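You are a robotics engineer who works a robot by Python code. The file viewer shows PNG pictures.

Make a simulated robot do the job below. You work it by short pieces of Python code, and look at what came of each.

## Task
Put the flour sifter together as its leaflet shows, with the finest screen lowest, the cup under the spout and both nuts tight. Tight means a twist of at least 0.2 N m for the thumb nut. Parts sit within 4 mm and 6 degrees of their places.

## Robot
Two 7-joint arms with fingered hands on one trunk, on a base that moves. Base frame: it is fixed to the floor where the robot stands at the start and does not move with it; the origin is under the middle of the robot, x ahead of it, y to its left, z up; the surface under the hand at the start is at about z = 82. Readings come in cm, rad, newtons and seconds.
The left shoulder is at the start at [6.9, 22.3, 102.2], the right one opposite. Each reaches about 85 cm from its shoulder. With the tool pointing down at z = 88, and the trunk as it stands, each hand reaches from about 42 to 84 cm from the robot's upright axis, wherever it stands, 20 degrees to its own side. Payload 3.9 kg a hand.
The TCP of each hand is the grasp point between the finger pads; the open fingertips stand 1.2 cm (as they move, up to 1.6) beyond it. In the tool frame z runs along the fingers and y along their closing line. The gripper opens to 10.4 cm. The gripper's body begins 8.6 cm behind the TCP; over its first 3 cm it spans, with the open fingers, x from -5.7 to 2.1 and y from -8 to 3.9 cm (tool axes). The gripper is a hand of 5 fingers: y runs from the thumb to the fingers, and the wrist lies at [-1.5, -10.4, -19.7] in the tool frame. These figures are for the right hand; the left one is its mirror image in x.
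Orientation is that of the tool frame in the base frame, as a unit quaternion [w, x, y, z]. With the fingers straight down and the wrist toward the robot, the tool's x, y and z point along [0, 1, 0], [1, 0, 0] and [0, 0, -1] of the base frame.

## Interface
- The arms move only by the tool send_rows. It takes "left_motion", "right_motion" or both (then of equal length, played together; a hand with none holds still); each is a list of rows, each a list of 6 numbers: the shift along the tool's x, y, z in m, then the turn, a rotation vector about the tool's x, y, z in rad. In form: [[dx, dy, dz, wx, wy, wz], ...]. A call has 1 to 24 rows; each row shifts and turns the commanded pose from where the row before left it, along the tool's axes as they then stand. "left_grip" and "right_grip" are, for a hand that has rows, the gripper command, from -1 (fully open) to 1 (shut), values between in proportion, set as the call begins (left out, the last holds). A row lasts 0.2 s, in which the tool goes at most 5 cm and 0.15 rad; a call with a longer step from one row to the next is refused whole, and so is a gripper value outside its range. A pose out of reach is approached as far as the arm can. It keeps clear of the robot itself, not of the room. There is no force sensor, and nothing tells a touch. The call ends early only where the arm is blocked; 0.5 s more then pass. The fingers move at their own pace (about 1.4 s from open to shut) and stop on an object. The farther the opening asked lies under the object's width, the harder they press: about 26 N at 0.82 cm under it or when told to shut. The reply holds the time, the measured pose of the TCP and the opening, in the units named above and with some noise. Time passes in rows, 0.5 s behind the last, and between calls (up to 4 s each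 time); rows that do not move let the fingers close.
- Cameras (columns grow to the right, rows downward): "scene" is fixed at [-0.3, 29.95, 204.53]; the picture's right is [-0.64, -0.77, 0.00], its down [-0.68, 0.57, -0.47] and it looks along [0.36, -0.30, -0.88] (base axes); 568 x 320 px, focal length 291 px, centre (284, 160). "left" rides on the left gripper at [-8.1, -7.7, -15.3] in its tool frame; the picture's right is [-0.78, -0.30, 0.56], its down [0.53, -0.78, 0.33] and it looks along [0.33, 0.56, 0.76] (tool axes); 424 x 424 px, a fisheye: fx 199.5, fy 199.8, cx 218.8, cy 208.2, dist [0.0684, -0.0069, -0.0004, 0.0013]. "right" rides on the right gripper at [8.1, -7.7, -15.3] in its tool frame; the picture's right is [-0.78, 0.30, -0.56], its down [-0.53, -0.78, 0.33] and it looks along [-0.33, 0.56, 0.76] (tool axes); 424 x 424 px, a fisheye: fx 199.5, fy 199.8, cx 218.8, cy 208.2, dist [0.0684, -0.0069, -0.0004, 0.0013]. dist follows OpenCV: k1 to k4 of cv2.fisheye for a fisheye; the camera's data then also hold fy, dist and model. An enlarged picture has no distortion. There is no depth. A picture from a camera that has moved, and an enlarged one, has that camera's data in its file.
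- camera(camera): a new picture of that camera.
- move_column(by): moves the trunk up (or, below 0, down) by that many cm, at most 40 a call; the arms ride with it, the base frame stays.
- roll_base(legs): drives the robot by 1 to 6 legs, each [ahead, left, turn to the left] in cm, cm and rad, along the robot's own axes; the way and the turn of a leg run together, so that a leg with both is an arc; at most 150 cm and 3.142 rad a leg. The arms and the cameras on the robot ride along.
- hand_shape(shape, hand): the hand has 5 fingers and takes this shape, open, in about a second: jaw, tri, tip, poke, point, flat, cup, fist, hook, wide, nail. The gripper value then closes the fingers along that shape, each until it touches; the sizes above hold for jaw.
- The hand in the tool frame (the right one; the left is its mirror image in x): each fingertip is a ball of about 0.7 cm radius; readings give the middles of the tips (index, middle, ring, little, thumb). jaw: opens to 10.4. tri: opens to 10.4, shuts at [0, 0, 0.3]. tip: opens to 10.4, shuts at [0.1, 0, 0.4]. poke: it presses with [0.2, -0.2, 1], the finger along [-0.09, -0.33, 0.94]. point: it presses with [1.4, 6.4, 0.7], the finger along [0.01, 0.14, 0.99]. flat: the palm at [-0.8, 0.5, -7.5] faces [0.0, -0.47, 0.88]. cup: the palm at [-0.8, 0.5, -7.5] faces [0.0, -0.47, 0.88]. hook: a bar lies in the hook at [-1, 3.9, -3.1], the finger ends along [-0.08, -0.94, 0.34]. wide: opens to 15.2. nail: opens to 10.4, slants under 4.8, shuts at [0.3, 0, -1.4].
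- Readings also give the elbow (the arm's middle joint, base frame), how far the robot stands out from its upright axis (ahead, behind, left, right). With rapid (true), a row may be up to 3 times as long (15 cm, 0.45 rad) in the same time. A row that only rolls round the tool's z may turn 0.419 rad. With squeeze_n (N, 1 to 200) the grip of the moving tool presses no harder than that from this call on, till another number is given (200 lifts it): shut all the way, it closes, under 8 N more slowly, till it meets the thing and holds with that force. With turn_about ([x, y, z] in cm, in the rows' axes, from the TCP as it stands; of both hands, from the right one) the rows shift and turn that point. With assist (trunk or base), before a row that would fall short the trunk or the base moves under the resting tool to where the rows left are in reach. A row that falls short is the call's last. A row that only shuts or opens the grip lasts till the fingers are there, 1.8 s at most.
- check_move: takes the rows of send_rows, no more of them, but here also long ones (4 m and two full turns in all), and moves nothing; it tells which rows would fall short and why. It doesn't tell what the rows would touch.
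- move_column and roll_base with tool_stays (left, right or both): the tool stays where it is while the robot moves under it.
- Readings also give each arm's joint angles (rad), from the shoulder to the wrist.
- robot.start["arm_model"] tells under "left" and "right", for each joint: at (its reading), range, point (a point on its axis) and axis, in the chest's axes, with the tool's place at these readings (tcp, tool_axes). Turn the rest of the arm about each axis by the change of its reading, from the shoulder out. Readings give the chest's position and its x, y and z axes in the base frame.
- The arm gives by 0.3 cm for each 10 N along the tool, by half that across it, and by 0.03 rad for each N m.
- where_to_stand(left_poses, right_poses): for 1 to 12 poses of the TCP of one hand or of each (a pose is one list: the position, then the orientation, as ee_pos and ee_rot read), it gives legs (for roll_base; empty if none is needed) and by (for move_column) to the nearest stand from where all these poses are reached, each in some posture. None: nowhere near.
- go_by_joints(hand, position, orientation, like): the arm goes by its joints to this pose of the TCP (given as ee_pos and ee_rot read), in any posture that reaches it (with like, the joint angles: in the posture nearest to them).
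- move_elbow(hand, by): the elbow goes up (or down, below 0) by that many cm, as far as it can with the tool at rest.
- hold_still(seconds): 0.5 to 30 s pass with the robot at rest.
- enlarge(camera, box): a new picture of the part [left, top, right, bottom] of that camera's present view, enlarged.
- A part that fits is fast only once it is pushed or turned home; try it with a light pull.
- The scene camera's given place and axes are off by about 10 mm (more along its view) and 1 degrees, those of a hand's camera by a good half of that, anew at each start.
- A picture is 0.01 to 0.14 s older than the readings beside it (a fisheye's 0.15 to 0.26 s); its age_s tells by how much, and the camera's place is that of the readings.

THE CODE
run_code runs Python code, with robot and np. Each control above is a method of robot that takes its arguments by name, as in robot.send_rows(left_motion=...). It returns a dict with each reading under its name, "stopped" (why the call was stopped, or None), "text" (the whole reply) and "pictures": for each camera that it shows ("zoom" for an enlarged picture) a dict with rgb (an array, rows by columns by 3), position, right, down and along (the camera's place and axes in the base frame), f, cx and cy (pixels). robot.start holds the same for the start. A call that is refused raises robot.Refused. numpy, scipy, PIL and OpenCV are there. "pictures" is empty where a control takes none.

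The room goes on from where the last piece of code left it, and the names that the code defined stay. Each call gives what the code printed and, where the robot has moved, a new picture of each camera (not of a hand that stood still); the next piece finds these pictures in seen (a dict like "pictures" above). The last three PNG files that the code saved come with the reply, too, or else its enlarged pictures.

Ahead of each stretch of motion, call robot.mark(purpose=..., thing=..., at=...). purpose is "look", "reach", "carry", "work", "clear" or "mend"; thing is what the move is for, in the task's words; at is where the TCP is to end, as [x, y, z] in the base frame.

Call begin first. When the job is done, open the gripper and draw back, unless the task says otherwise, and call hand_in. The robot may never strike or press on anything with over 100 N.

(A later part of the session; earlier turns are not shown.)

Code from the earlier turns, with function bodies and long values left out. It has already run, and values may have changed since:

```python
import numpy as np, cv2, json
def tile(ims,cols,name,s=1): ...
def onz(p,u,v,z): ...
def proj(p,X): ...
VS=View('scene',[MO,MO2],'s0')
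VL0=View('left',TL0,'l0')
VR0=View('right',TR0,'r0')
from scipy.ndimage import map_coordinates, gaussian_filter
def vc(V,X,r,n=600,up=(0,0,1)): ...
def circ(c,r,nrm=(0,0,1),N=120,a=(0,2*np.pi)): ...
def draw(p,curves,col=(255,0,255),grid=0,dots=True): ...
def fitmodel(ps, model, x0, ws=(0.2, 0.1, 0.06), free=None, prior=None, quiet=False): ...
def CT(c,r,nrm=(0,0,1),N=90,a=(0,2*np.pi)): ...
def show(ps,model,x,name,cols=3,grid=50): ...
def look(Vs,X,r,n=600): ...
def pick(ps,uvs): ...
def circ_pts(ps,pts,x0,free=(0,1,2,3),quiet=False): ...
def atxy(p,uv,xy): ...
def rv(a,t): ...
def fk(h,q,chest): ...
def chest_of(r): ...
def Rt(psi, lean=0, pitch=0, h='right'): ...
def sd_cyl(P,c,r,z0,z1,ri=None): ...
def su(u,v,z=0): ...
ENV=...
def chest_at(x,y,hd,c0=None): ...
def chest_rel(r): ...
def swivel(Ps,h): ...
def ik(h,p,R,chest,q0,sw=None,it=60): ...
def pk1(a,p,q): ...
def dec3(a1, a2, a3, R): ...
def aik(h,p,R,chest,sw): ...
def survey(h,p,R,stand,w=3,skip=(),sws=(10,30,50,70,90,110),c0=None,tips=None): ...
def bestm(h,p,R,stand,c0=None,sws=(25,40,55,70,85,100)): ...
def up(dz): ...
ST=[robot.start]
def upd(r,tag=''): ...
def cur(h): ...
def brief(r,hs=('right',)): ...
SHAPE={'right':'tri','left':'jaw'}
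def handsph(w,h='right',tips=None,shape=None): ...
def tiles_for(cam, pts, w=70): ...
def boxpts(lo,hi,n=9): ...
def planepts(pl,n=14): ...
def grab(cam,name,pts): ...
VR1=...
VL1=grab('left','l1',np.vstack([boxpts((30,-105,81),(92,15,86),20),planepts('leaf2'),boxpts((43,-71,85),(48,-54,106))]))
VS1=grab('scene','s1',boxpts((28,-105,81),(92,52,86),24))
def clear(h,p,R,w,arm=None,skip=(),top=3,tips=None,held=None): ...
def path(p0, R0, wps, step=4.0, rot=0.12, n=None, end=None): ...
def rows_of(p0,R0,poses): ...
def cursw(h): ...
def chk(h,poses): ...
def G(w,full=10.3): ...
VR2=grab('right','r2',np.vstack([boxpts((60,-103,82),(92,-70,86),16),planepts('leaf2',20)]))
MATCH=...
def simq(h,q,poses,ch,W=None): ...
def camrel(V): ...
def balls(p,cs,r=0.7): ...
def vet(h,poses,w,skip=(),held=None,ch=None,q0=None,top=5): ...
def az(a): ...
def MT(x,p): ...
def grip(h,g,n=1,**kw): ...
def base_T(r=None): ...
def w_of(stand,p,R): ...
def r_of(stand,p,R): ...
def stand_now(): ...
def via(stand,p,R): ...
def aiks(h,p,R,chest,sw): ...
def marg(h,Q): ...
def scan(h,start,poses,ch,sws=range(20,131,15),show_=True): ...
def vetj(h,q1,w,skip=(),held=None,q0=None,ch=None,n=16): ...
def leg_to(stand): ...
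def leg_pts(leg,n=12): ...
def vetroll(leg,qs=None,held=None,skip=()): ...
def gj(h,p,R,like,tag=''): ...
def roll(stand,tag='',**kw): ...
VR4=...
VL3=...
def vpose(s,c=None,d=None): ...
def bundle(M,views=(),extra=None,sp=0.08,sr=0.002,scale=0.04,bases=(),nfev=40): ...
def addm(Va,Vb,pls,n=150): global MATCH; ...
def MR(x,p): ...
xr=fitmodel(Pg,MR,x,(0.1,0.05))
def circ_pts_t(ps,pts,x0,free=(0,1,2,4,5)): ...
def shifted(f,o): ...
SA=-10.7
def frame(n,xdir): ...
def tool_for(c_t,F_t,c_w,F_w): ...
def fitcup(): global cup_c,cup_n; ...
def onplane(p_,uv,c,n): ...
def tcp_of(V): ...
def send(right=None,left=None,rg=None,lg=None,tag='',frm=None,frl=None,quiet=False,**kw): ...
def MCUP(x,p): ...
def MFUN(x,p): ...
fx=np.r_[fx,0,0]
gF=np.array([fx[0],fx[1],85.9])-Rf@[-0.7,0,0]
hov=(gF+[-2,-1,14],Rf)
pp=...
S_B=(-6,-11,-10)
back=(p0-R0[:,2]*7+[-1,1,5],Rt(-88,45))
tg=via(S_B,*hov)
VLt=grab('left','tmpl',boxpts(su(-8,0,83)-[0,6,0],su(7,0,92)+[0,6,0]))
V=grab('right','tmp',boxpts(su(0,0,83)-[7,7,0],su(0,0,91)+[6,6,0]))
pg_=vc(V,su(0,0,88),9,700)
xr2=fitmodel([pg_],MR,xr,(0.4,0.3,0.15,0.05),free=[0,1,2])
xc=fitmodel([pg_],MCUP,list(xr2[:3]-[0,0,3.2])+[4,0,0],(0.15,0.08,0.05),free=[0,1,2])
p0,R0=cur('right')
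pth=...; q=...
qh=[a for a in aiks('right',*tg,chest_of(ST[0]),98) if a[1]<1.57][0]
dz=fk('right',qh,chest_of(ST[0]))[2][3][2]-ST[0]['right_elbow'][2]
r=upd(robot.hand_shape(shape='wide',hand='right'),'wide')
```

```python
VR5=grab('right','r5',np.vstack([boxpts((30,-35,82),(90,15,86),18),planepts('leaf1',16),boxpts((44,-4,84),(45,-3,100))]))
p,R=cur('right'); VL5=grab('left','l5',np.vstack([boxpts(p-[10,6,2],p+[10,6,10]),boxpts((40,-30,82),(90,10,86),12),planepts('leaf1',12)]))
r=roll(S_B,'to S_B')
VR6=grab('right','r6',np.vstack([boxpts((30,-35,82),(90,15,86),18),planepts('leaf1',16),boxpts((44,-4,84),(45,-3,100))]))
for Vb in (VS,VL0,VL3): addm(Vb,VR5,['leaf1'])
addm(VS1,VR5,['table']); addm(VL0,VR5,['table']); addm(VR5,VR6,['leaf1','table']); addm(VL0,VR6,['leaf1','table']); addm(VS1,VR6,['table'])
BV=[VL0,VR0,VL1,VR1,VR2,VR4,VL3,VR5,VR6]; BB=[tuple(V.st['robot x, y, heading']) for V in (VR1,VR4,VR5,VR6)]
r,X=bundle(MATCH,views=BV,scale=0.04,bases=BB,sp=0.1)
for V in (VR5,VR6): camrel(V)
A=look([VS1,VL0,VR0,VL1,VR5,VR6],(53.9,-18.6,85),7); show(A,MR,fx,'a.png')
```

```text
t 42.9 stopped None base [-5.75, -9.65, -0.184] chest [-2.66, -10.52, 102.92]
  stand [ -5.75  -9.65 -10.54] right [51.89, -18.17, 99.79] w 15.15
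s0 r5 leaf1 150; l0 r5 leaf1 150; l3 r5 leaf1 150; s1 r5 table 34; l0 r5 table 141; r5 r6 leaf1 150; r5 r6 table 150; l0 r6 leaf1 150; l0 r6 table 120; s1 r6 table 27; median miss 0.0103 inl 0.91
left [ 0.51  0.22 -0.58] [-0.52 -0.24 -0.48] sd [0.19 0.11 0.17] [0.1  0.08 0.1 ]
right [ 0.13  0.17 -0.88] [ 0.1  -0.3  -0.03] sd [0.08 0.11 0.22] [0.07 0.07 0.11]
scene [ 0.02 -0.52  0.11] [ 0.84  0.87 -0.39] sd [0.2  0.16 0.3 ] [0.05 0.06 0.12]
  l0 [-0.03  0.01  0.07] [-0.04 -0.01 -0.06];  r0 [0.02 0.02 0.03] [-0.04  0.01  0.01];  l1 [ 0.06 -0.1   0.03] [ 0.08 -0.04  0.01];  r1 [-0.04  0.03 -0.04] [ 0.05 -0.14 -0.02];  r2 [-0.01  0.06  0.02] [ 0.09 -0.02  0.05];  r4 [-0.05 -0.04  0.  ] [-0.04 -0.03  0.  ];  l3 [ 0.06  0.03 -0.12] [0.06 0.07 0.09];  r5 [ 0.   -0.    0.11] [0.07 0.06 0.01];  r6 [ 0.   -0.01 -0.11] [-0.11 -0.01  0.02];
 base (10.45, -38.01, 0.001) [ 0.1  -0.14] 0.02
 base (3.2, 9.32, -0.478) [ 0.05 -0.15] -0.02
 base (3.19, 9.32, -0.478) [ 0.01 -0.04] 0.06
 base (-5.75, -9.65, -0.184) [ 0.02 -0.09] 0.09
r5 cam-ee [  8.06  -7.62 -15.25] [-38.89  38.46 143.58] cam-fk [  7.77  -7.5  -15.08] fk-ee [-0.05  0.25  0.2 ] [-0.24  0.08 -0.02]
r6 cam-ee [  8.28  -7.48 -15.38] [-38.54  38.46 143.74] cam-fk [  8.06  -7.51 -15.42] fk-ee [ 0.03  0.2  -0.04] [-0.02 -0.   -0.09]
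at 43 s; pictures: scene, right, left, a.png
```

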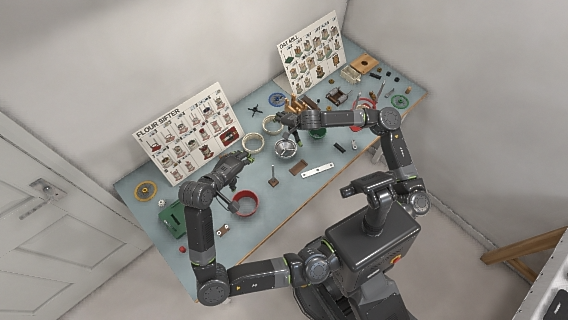

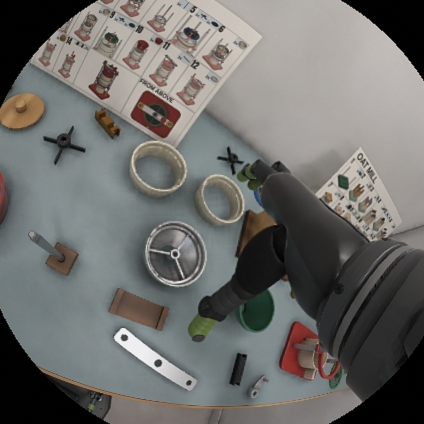

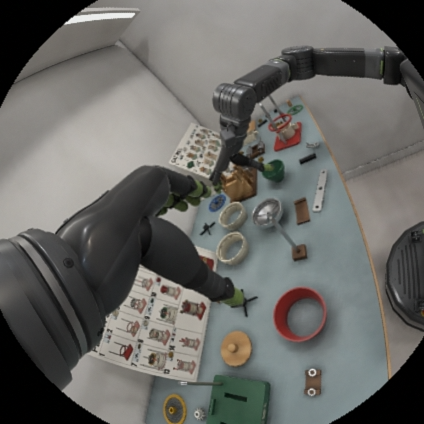

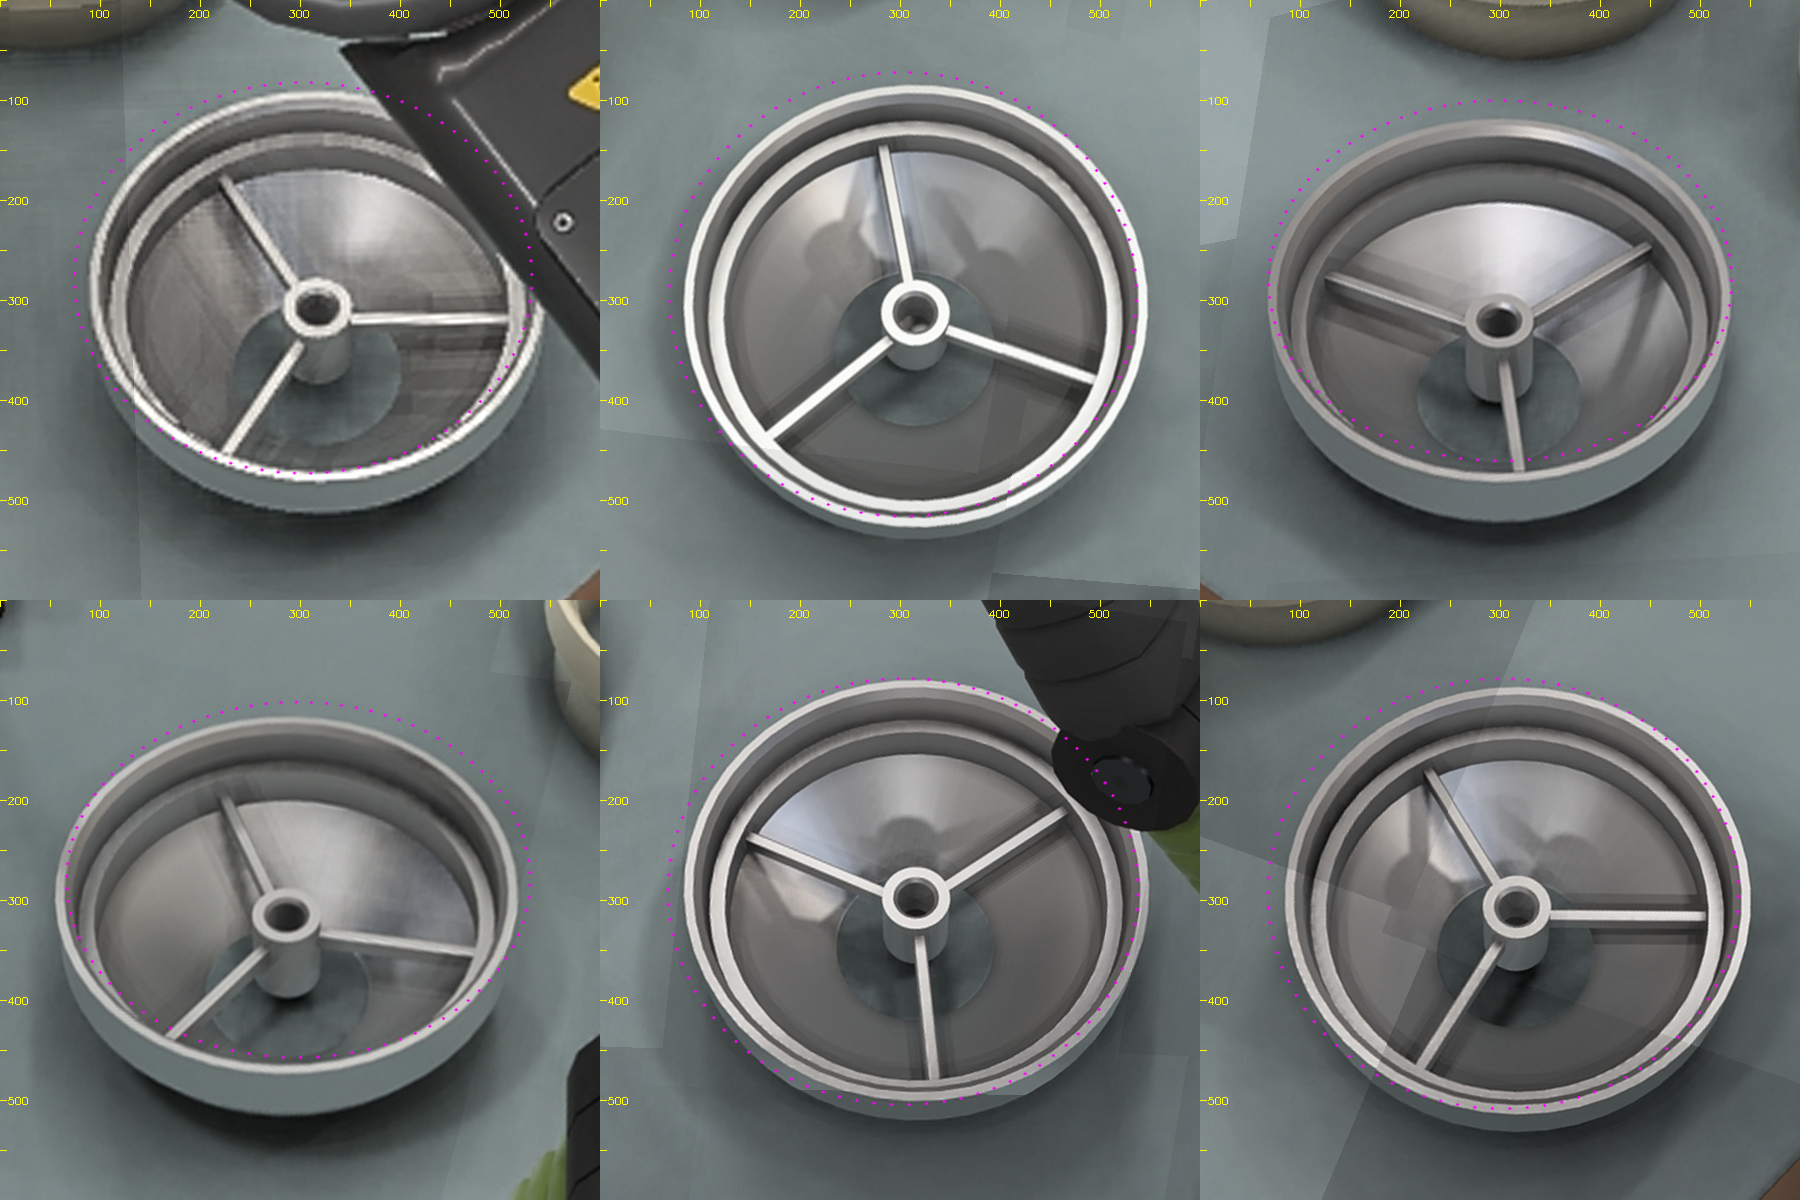

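```python
def coarse(ps,model,x0,rng=0.8,step=0.08,dims=(0,1),sig=2.0):
    x0=np.array(x0,float); Gs=[]
    for p in ps:
        g=[gaussian_filter(p['rgb'][...,k].astype(float),sig) for k in range(3)]
        Gs.append((np.stack([np.gradient(a,axis=1) for a in g],-1),np.stack([np.gradient(a,axis=0) for a in g],-1)))
    M=[model(x0,p) for p in ps]; M=[(np.concatenate([a for a,b in m]),np.concatenate([b for a,b in m])) for m in M]
    Ns=[]
    for p,(P,T) in zip(ps,M):
        t=proj(p,P+0.01*T)-proj(p,P); t/=np.linalg.norm(t,axis=1,keepdims=True)+1e-12; Ns.append(np.stack([t[:,1],-t[:,0]],1))
    ax=[np.arange(-r_,r_+1e-6,step) for r_ in np.broadcast_to(rng,len(dims))]; best=(-1,None)
    for d in np.stack(np.meshgrid(*ax),-1).reshape(-1,len(dims)):
        o=np.zeros(3); o[list(dims)]=d; s=0
        for p,(P,T),n,(gx,gy) in zip(ps,M,Ns,Gs):
            uv=np.round(proj(p,P+o)).astype(int); ok=(uv>=0).all(1)&(uv<gx.shape[0]).all(1); u,v=uv[ok].T
            s+=np.sqrt(np.linalg.norm(gx[v,u]*n[ok,0:1]+gy[v,u]*n[ok,1:2],axis=1)).sum()
        if s>best[0]: best=(s,o)
    x0[:3]+=best[1]; return x0
def rev(prof,N=90):
    # model of circles (r,dz[,side]) about a tilted axis; x = [cx,cy,cz,_,nx,ny]
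    def m(x,p):
        n=np.array([x[4],x[5],1.]); n/=np.linalg.norm(n); o=[]
        for c in prof:
            P,T=CT(x[:3]+c[1]*n,c[0],n,max(24,int(N*min(1,c[0]/4))))
            if len(c)>2:
                v=p['position']-p.get('c0',x[:3]); a0=np.arctan2(v[1],v[0])+(0 if c[2]=='near' else np.pi); w=c[3] if len(c)>3 else 1.2
                P,T=CT(x[:3]+c[1]*n,c[0],n,max(12,int(N*min(1,c[0]/4)*w/np.pi)),(a0-w,a0+w))
            o.append((P,T))
        return o
    return m
def fitrev(ps,prof,x0,rng=0.6,free=(0,1,2),dims=(0,1),ws=(0.1,0.06,0.04),quiet=False,step=0.08):
    x0=np.array(list(x0[:3])+[0]+(list(x0[4:6]) if len(x0)>=6 else [0,0]),float); m=rev(prof)
    for p in ps: p['c0']=x0[:3].copy()
    if rng is not None: x0=coarse(ps,m,x0,rng,step,dims)
    return fitmodel(ps,m,x0,ws,free=free,quiet=quiet)
def fitc(ps,x,r,dz,free=(2,3),side=None,ws=(0.1,0.06,0.04)):
    x0=np.array([x[0],x[1],x[2]+dz,r])
    def m(y,p):
        if side is None: return [CT(y[:3],y[3])]
        v=p['position']-x[:3]; a0=np.arctan2(v[1],v[0])+(0 if side=='near' else np.pi); return [CT(y[:3],y[3],(0,0,1),40,(a0-1.2,a0+1.2))]
    y=fitmodel(ps,m,x0,ws,free=free,quiet=True); print('   r %.3f dz %.3f'%(y[3],y[2]-x[2])); return y
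FUN=[(5.34,0),(4.52,-1.02),(0.81,-1.14),(0.53,-1.14)]
fx=fitrev(A,FUN,(53.6,-19,86.1)); 
y=fitmodel(A,MR,list(fx[:3])+[5.34],(0.06,0.04)); fx[:3]=y[:3]
for r_,dz,sd in [(5.12,0,None),(4.52,-1.02,None),(4.87,-1.02,'far'),(0.81,-1.14,None),(0.53,-1.14,None),(2.0,-4.15,'near'),(5.34,-1.6,'near'),(0.81,-3.4,'near')]: fitc(A,fx,r_,dz,side=sd)
show(A,rev(FUN),fx,'a.png')
RING=[(5.35,0),(4.52,-1.04,'far',1.5),(5.35,-1.54,'near')]
RA=look([VS1,VL0,VR0,VR5,VR6],(68.8,-23,85),7); rax=fitrev(RA,RING,(68.6,-23.3,86.3)); y=fitmodel(RA,MR,list(rax[:3])+[5.35],(0.06,0.04)); rax[:3]=y[:3]
for r_,dz,sd in [(5.12,0,'near'),(4.52,-1.04,'far'),(5.35,-1.54,'near'),(4.52,-4.2,'far'),(4.8,-4.2,'near')]: fitc(RA,rax,r_,dz,side=sd,ws=(0.2,0.1,0.05))
RB=look([VS1,VL0,VR5,VR6],(66.5,-9,85),7); rbx=fitrev(RB,RING,(66.5,-9,86.3),rng=1.0)
show(RA[2:]+RB[1:],lambda x,p:rev(RING)(rax,p)+rev(RING)(rbx,p),None,'b.png')
Ps=look([VS1,VL0,VR5,VR6],(44.5,-3.8,99),2.2,450); show(Ps,None,None,'c.png',4)
```

```text
fit [ 53.579 -18.846  86.008   0.      0.      0.   ] med 0.022 inl 0.56
fit [ 53.589 -18.871  85.995   5.315] med 0.021 inl 0.58
   r 5.083 dz -0.080
   r 4.486 dz -1.206
   r 4.895 dz -1.058
   r 0.799 dz -1.242
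   r 0.525 dz -1.211
   r 2.036 dz -4.097
   r 5.293 dz -1.589
   r 0.828 dz -3.318
fit [ 68.351 -23.021  86.206   0.      0.      0.   ] med 0.02 inl 0.59
fit [ 68.398 -23.04   86.067   5.324] med 0.014 inl 0.7
   r 4.893 dz -0.311
   r 4.117 dz -0.492
   r 5.275 dz -1.585
   r 4.530 dz -4.264
   r 4.647 dz -4.559
fit [65.926 -8.783 86.109  0.     0.     0.   ] med 0.017 inl 0.63
at 43 s; pictures: a.png, b.png, c.png
```

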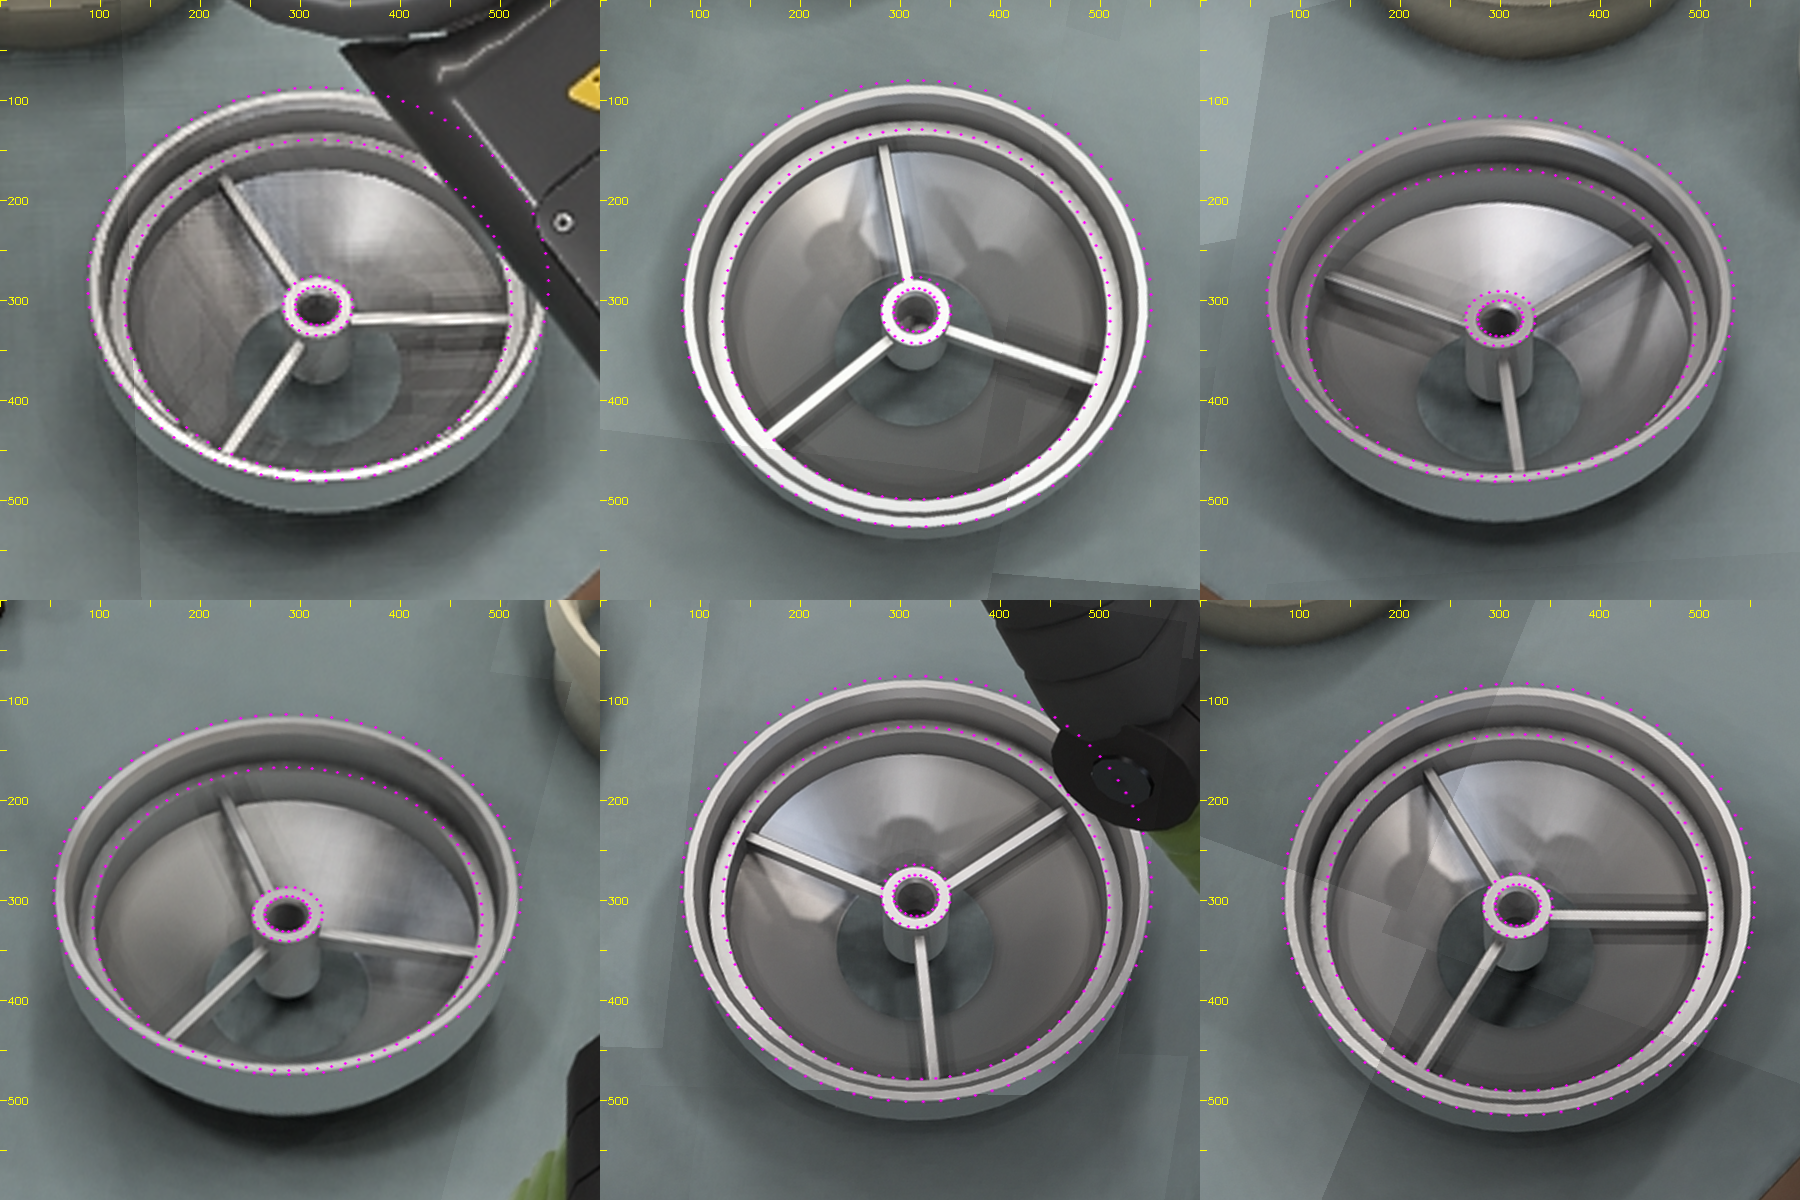

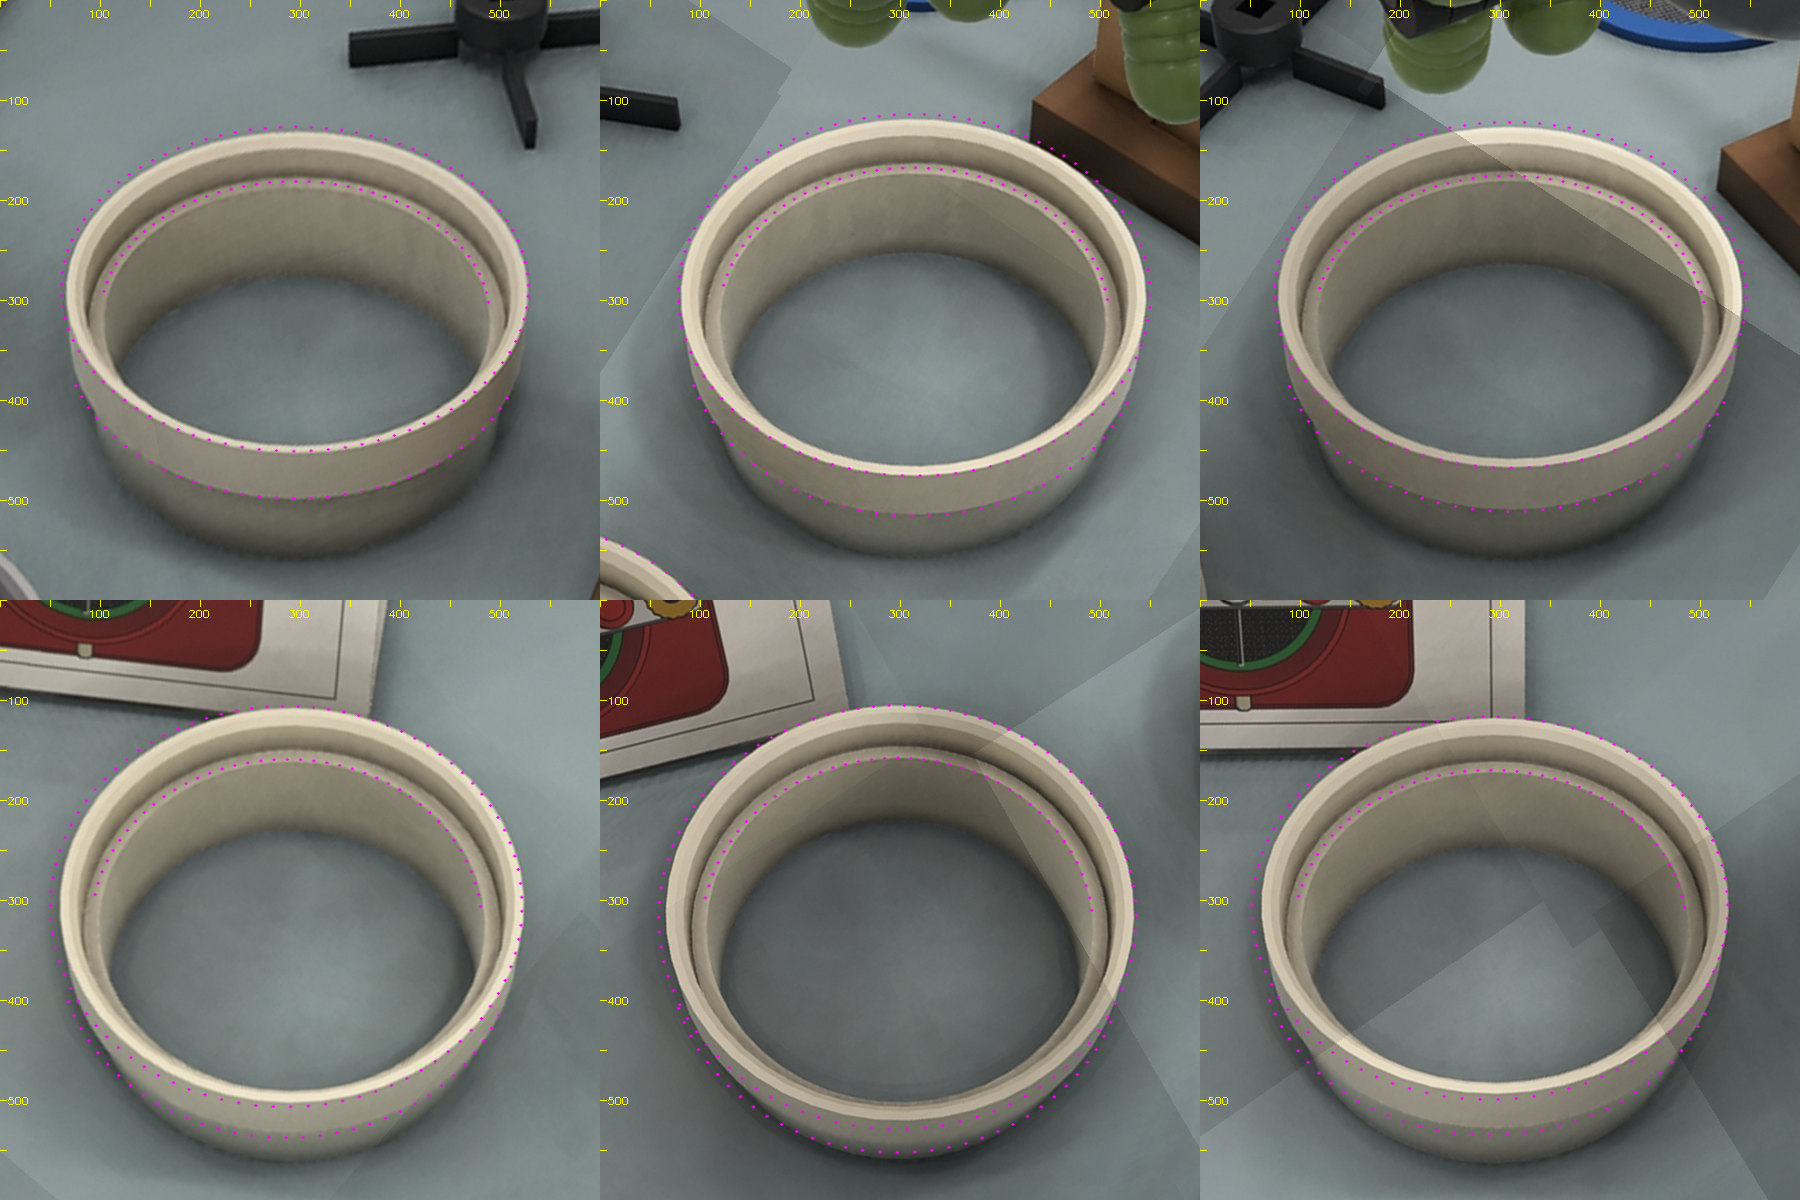

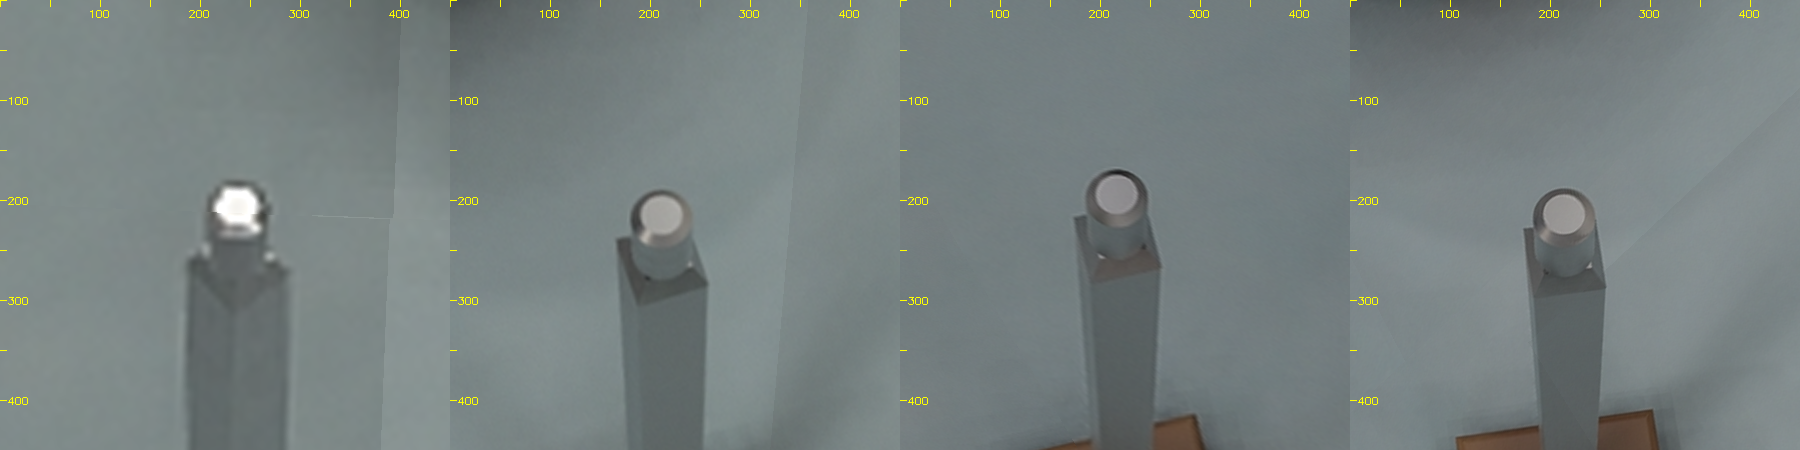

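```python
x=circ_pts(A,[[(89,295),(310,90),(315,482)],[(84,305),(547,305),(315,84),(315,527)],[(69,300),(530,300),(300,118),(300,481)],[(55,295),(518,295),(287,116),(287,474)],[(84,295),(315,79),(315,502)],[(85,300),(550,300),(317,87),(317,514)]],(53.6,-18.9,86,5.3))
y=fitmodel(A,MR,x,(0.05,0.03)); fx[:3]=y[:3]; RF=y[3]
for r_,dz,sd in [(5.05,0,'near'),(4.47,-1.05,None),(4.82,-1.05,'far'),(0.8,-1.15,None),(0.52,-1.15,None),(2.0,-4.05,'near'),(5.29,-1.55,'near')]: fitc(A,fx,r_,dz,side=sd,ws=(0.06,0.04))
x=circ_pts(RA[2:],[[(66,290),(528,290),(297,131),(297,452)],[(81,295),(546,295),(313,118),(313,475)],[(78,295),(542,295),(310,127),(310,466)]],(68.4,-23,86,5.3)); y=fitmodel(RA[1:],MR,x,(0.05,0.03)); rax[:3]=y[:3]
circ_pts(RA[2:],[[(297,186)],[(313,172),(125,300),(502,300)],[(310,181),(121,300),(498,300)]],y,free=[2,3])
circ_pts(RA[2:],[[(297,557)],[(313,557)],[(310,558)]],(y[0],y[1],82.0,4.7),free=[3])
x=circ_pts(RB[1:],[[(60,305),(523,305),(292,106),(292,501)],[(66,310),(534,310),(300,105),(300,520)],[(62,305),(528,305),(295,117),(295,493)]],(66,-9,86,5.3)); y=fitmodel(RB[1:],MR,x,(0.05,0.03)); rbx[:3]=y[:3]
sh_top=pick(Ps,[(236,205),(211,214),(216,194),(214,214)])
for p_,c3 in zip(Ps[1:],[[(167,239),(187,303),(258,284)],[(175,217),(190,282),(261,268)],[(173,229),(184,296),(256,288)]]):
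    zz=atxy(p_,((c3[0][0]+c3[2][0])/2,(c3[0][1]+c3[2][1])/2),sh_top)[2]; C=[onz(p_,u,v,zz) for u,v in c3]
    print('shoulder z',zz,'sides',np.round(np.linalg.norm(C[1]-C[0]),3),np.round(np.linalg.norm(C[2]-C[1]),3),'az',np.round(np.degrees(np.arctan2(*(C[0]-C[1])[[1,0]])),1),np.round(np.degrees(np.arctan2(*(C[2]-C[1])[[1,0]])),1))
for k_,v_ in (('ringA',rax),('ringB',rbx)): ENV[k_]=(lambda c:lambda P:sd_cyl(P,c,5.3,82,86.2,4.5))(v_[:2].copy())
ENV['shaft']=lambda P:sd_cyl(P,sh_top[:2],0.5,82,sh_top[2])
rr=robot.check_move(right_motion=[[0]*6]); print(rr['text'])
```

```text
circ [ 53.58 -18.85  85.93   5.29] rms 0.017
fit [ 53.574 -18.847  85.931   5.286] med 0.007 inl 0.97
   r 5.078 dz 0.002
   r 4.478 dz -1.093
   r 4.831 dz -1.101
   r 0.799 dz -1.151
   r 0.529 dz -1.137
   r 2.007 dz -4.066
   r 5.273 dz -1.534
circ [ 68.45 -23.07  85.92   5.29] rms 0.016
fit [ 68.449 -23.066  85.909   5.288] med 0.007 inl 0.99
circ [ 68.45 -23.07  84.89   4.43] rms 0.017
circ [ 68.45 -23.07  82.     4.91] rms 0.019
circ [66.06 -8.89 86.01  5.27] rms 0.012
fit [66.084 -8.883 85.948  5.279] med 0.006 inl 0.99
[44.37 -3.86 99.53] [0.02 0.03 0.   0.02]
shoulder z 98.22 sides 0.712 0.736 az 91.6 0.8
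shoulder z 98.21 sides 0.724 0.735 az -178.3 90.8
shoulder z 98.18 sides 0.729 0.734 az 93.8 1.1
every row is in reach
right fingertips at the last pose, as now bent (base frame): [[60.3, -17.6, 101.0], [60.4, -19.3, 101.0], [60.3, -21.0, 101.3], [59.6, -22.7, 103.2], [43.6, -18.1, 101.2]]
at 43 s; pictures: scene
```

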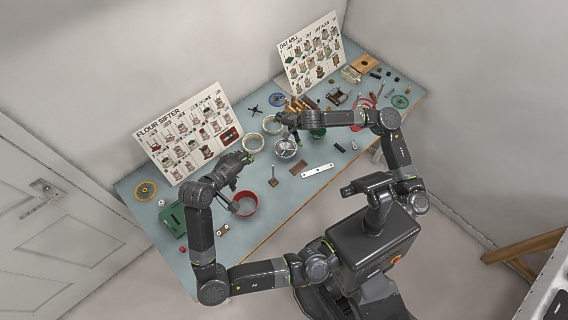

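```python
FUN=[(5.286,0),(5.078,0,'near',1.5),(4.478,-1.09),(0.8,-1.15),(0.529,-1.14)]
Rf=Rt(0); gF=np.array([fx[0],fx[1],85.65])-Rf@[-0.5,0,0]
robot.mark(purpose='reach',thing='funnel (spout)',at=[float(v) for v in gF])
fr=tcp_of(VR6); pth=path(*fr,[(gF+[0,0,5],Rf),(gF,Rf)],step=3); vet('right',pth,12.8,skip=('funnel','table'))
r=send(right=pth,frm=fr,rg=G(12.6,15.15),tag='funnel at'); print(r['right_fingertips'])
def tipsw(h='right',fr=None):
    p,R=fr or cur(h); return [p+R@np.array(t) for t in ST[0][h+'_fingertips']]
V=grab('right','tmp',boxpts(gF-[8,7,3],gF+[9,7,2])); VLt=grab('left','tmpl',boxpts(gF-[8,7,3],gF+[9,7,4]))
pv=vc(V,fx[:3],9,700); pv2=vc(VLt,fx[:3],9,700); y=fitrev([pv],FUN,fx,rng=0.4); fr=tcp_of(V); print('funnel in tool',np.round((y[:3]-fr[0])@fr[1],2))
tile([draw(p_,balls(p_,tipsw(fr=fr))+[a for a,b in rev(FUN)(y,p_)]) for p_ in (pv,pv2)],2,'a.png')
```

```text
rows 7 margin 0.60 (row 0 j6) dq 0.05 q [1.93, 0.27, -1.67, 1.54, 1.12, -1.23, 1.2] sw 98 elb [27.0, -45.0, 107.0] [(1.8, 'ringA', 'ring', 6), (3.6, 'shaft', 'cam', 6), (4.1, 'ringB', 'index', 6), (9.5, 'rack', 'little', 6), (9.7, 'wood', 'little', 4)]
t 44.6 stopped None base [-5.75, -9.65, -0.184] chest [-2.69, -10.44, 103.09]
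  right [53.56, -18.49, 85.33] [-0.001, 0.708, 0.706, -0.001] w 12.74 q [1.92, 0.27, -1.66, 1.54, 1.11, -1.25, 1.2] elb [26.95, -45.91, 106.28] sw 97
  err right [-0.01 -0.14 -0.32] [ 0.    0.16 -0.16]
[[0.61, 6.98, -0.4], [-1.16, 7.01, -0.34], [-2.79, 7.06, -0.64], [-4.28, 6.74, -2.71], [-0.05, -7.2, -0.54]]
fit [ 53.671 -18.851  85.631   0.      0.      0.   ] med 0.005 inl 0.96
funnel in tool [-0.36  0.01 -0.15]
at 45 s; pictures: scene, right, a.png
```

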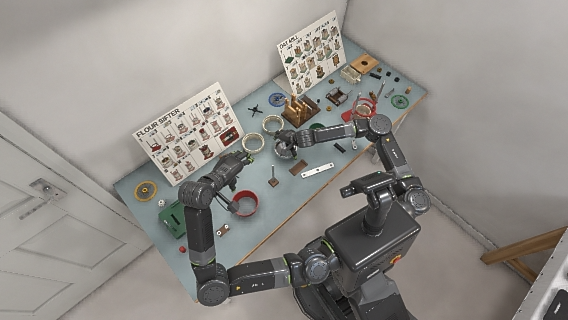

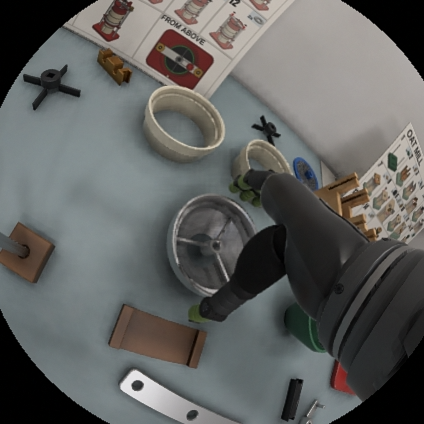

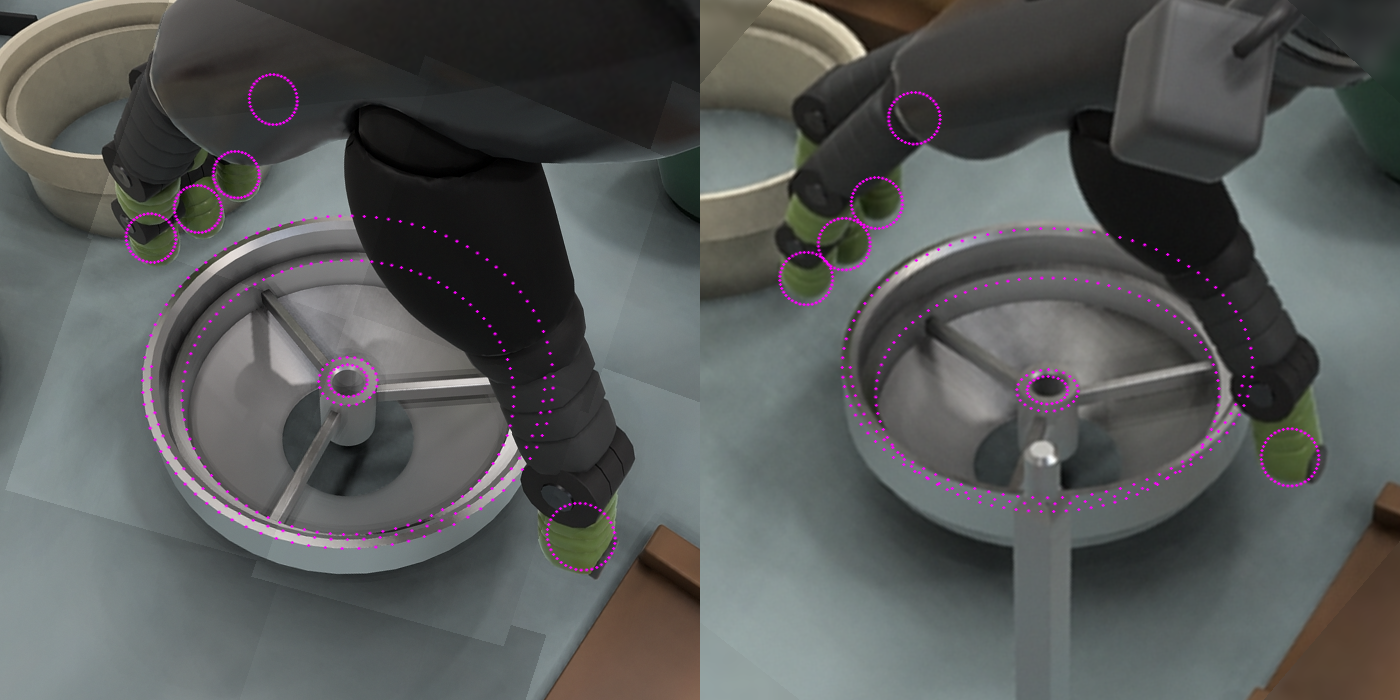

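```python
r=upd(robot.send_rows(right_motion=[[0,0,0.0012,0,0,0]]+[[0]*6]*3,right_grip=G(8.6,15.15),squeeze_n=20),'grip'); print(r['right_width'],r['right_fingertips'])
robot.mark(purpose='carry',thing='funnel (spout)',at=[44.3,-62.0,92.2])
p,R=cur('right'); r=send(right=path(p,R,[(p+[0,0,4],R)],step=1.5),tag='funnel lift'); print(r['right_fingertips'])
def inhand(prof,c_t,n_t,half=7,rng=0.5,free=(0,1,2,4,5),extra=None,n=700,dims=(0,1)):
    p,R=cur('right'); c=p+R@c_t; pts=boxpts(c-[half,half,2],c+[half,half,1])
    V=grab('right','tmp',pts if extra is None else np.vstack([pts,extra])); fr=tcp_of(V); c=fr[0]+fr[1]@c_t; nn=fr[1]@n_t
    pv=vc(V,c,half,n); y=fitrev([pv],prof,list(c)+[0,nn[0]/nn[2],nn[1]/nn[2]],rng=rng,free=free,ws=(0.15,0.1,0.06,0.04),dims=dims)
    nn=np.array([y[4],y[5],1]); nn/=np.linalg.norm(nn); ct,nt=(y[:3]-fr[0])@fr[1],fr[1].T@nn
    print('in tool',np.round(ct,2),np.round(nt,3),'tilt %.1f'%np.degrees(np.arccos(nn[2]))); return V,pv,y,ct,nt,fr
V,pv,y,c_t,n_t,fr=inhand(FUN,np.array([-0.36,0,-0.3]),np.array([0,0,-1.])); show([pv],rev(FUN),y,'a.png',1)
```

```text
9.83 [[0.62, 6.15, 0.2], [-1.21, 5.79, 0.35], [-2.8, 5.44, -0.02], [-4.29, 5.27, -1.7], [0.01, -5.9, 0.19]]
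t 47.3 stopped None base [-5.75, -9.65, -0.184] chest [-2.71, -10.44, 102.99]
  right [53.53, -18.36, 89.45] [-0.001, 0.708, 0.706, -0.001] w 10.31 q [1.98, 0.27, -1.62, 1.53, 1.18, -1.29, 1.16] elb [26.59, -45.69, 108.42] sw 98
  err right [-0.04  0.17  0.08] [-0.16  0.    0.  ]
[[0.64, 5.93, 0.22], [-1.19, 5.63, 0.41], [-2.7, 5.3, 0.0], [-4.29, 5.27, -1.7], [0.01, -5.9, 0.19]]
fit [ 5.3696e+01 -1.8732e+01  8.9701e+01  0.0000e+00  8.0000e-03  2.9000e-02] med 0.005 inl 0.95
in tool [-0.32  0.06 -0.27] [ 0.028  0.003 -1.   ] tilt 1.7
at 47 s; pictures: scene, right, a.png
```

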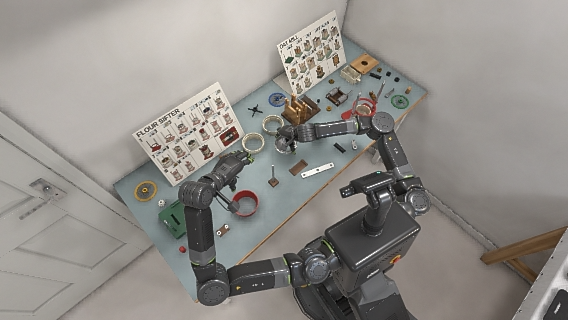

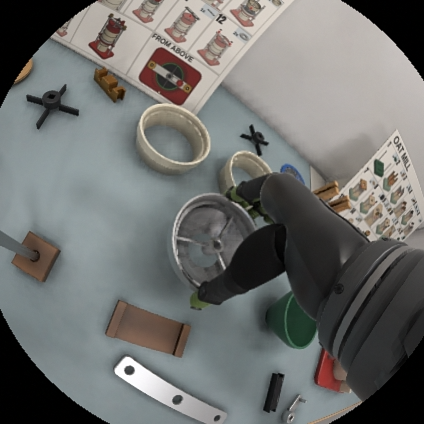

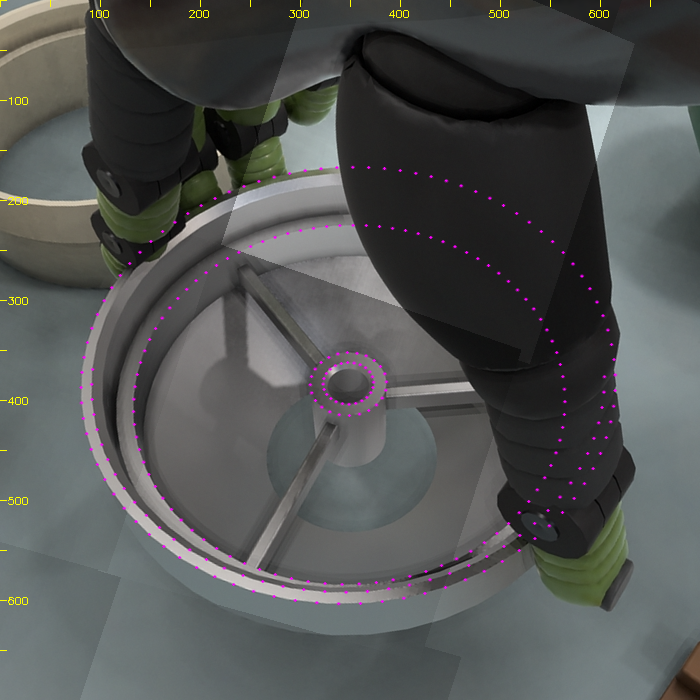

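```python
def held_rev(c_t,n_t,prof): return np.vstack([np.c_[circ(c_t+n_t*dz,r_,n_t,16 if r_>2 else 6),np.full(16 if r_>2 else 6,0.15)] for r_,dz in prof])
def place(c_t,n_t,c_w,Rref,n_w=(0,0,1)):
    # tool pose that puts the part's centre at c_w with its axis along n_w, nearest to Rref
    a=Rref@n_t; b=np.array(n_w,float)/np.linalg.norm(n_w); ax=np.cross(a,b); s=np.linalg.norm(ax)
    R=(rv(ax/s,np.arctan2(s,a@b))@Rref) if s>1e-9 else Rref
    return np.array(c_w,float)-R@c_t,R
hf=held_rev(c_t,n_t,[(5.2,0),(5.2,-1.4),(4.7,-2),(2.2,-3.95)])
Rp=Rt(SA+2); wps=[(np.array([52,-24,101.]),Rt(-2,0,4)),(np.array([48.5,-46,111.5]),Rt(-6,0,6)),place(c_t,n_t,su(0,3,113),Rt(SA+2,0,3)),place(c_t,n_t,su(0,0,109),Rp),place(c_t,n_t,su(0,0,95.6),Rp)]
pth=path(*fr,wps); vet('right',pth,10.3,held=hf,skip=('funnel',))
```

```text
rows 20 margin 0.42 (row 13 j6) dq 0.10 q [2.02, 1.19, -1.5, 1.49, 1.49, -1.24, 0.3] sw 80 elb [5.0, -64.0, 106.0] [(0.8, 'postR', 'palm', 18), (1.1, 'postL', 'held', 15), (2.4, 'sring', 'held', 19), (3.8, 'cup', 'held', 19), (4.9, 'table', 'held', 0)]
at 47 s; pictures: none, as the robot has not moved
```

```python
r=send(right=pth,frm=fr,tag='funnel over'); print(r['right_fingertips'])
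STAND=boxpts(su(0,0,88)-[8,9,3],su(0,0,107)+[8,9,0])
V,pv,y,c_t,n_t,fr=inhand(FUN,c_t,n_t,extra=STAND)
VLt=grab('left','tmpl',STAND)
def standpts(): return [circ(su(0,0,91.1),5.78),circ(su(0,7,106.4),0.28,N=12),circ(su(0,7,103.7),0.6,N=16),circ(su(0,-7,106.4),0.28,N=12),circ(su(0,-7,103.7),0.6,N=16)]
pw=vc(V,su(0,0,96),13,800); pv2=vc(VLt,su(0,0,96),13,800)
tile([draw(p_,standpts()+[a for a,b in rev(FUN[:1])(y,p_)],grid=50) for p_ in (pw,pv2)],2,'a.png')
```

```text
t 52.3 stopped None base [-5.75, -9.65, -0.184] chest [-2.87, -10.59, 103.1]
  right [44.26, -62.32, 95.31] [-0.009, 0.757, 0.653, 0.013] w 10.09 q [2.0, 1.2, -1.48, 1.51, 1.48, -1.25, 0.3] elb [4.6, -64.89, 105.9] sw 80
  err right [-0.15 -0.1  -0.03] [ 0.19 -0.04  0.26]
[[0.66, 5.91, 0.39], [-1.05, 5.57, 0.44], [-2.84, 5.24, 0.11], [-4.29, 5.27, -1.7], [-0.01, -5.95, 0.11]]
fit [ 4.4419e+01 -6.2506e+01  9.5551e+01  0.0000e+00 -3.0000e-03 -3.0000e-03] med 0.005 inl 0.94
in tool [-0.33  0.01 -0.18] [ 0.027  0.001 -1.   ] tilt 0.2
at 52 s; pictures: scene, right, a.png
```

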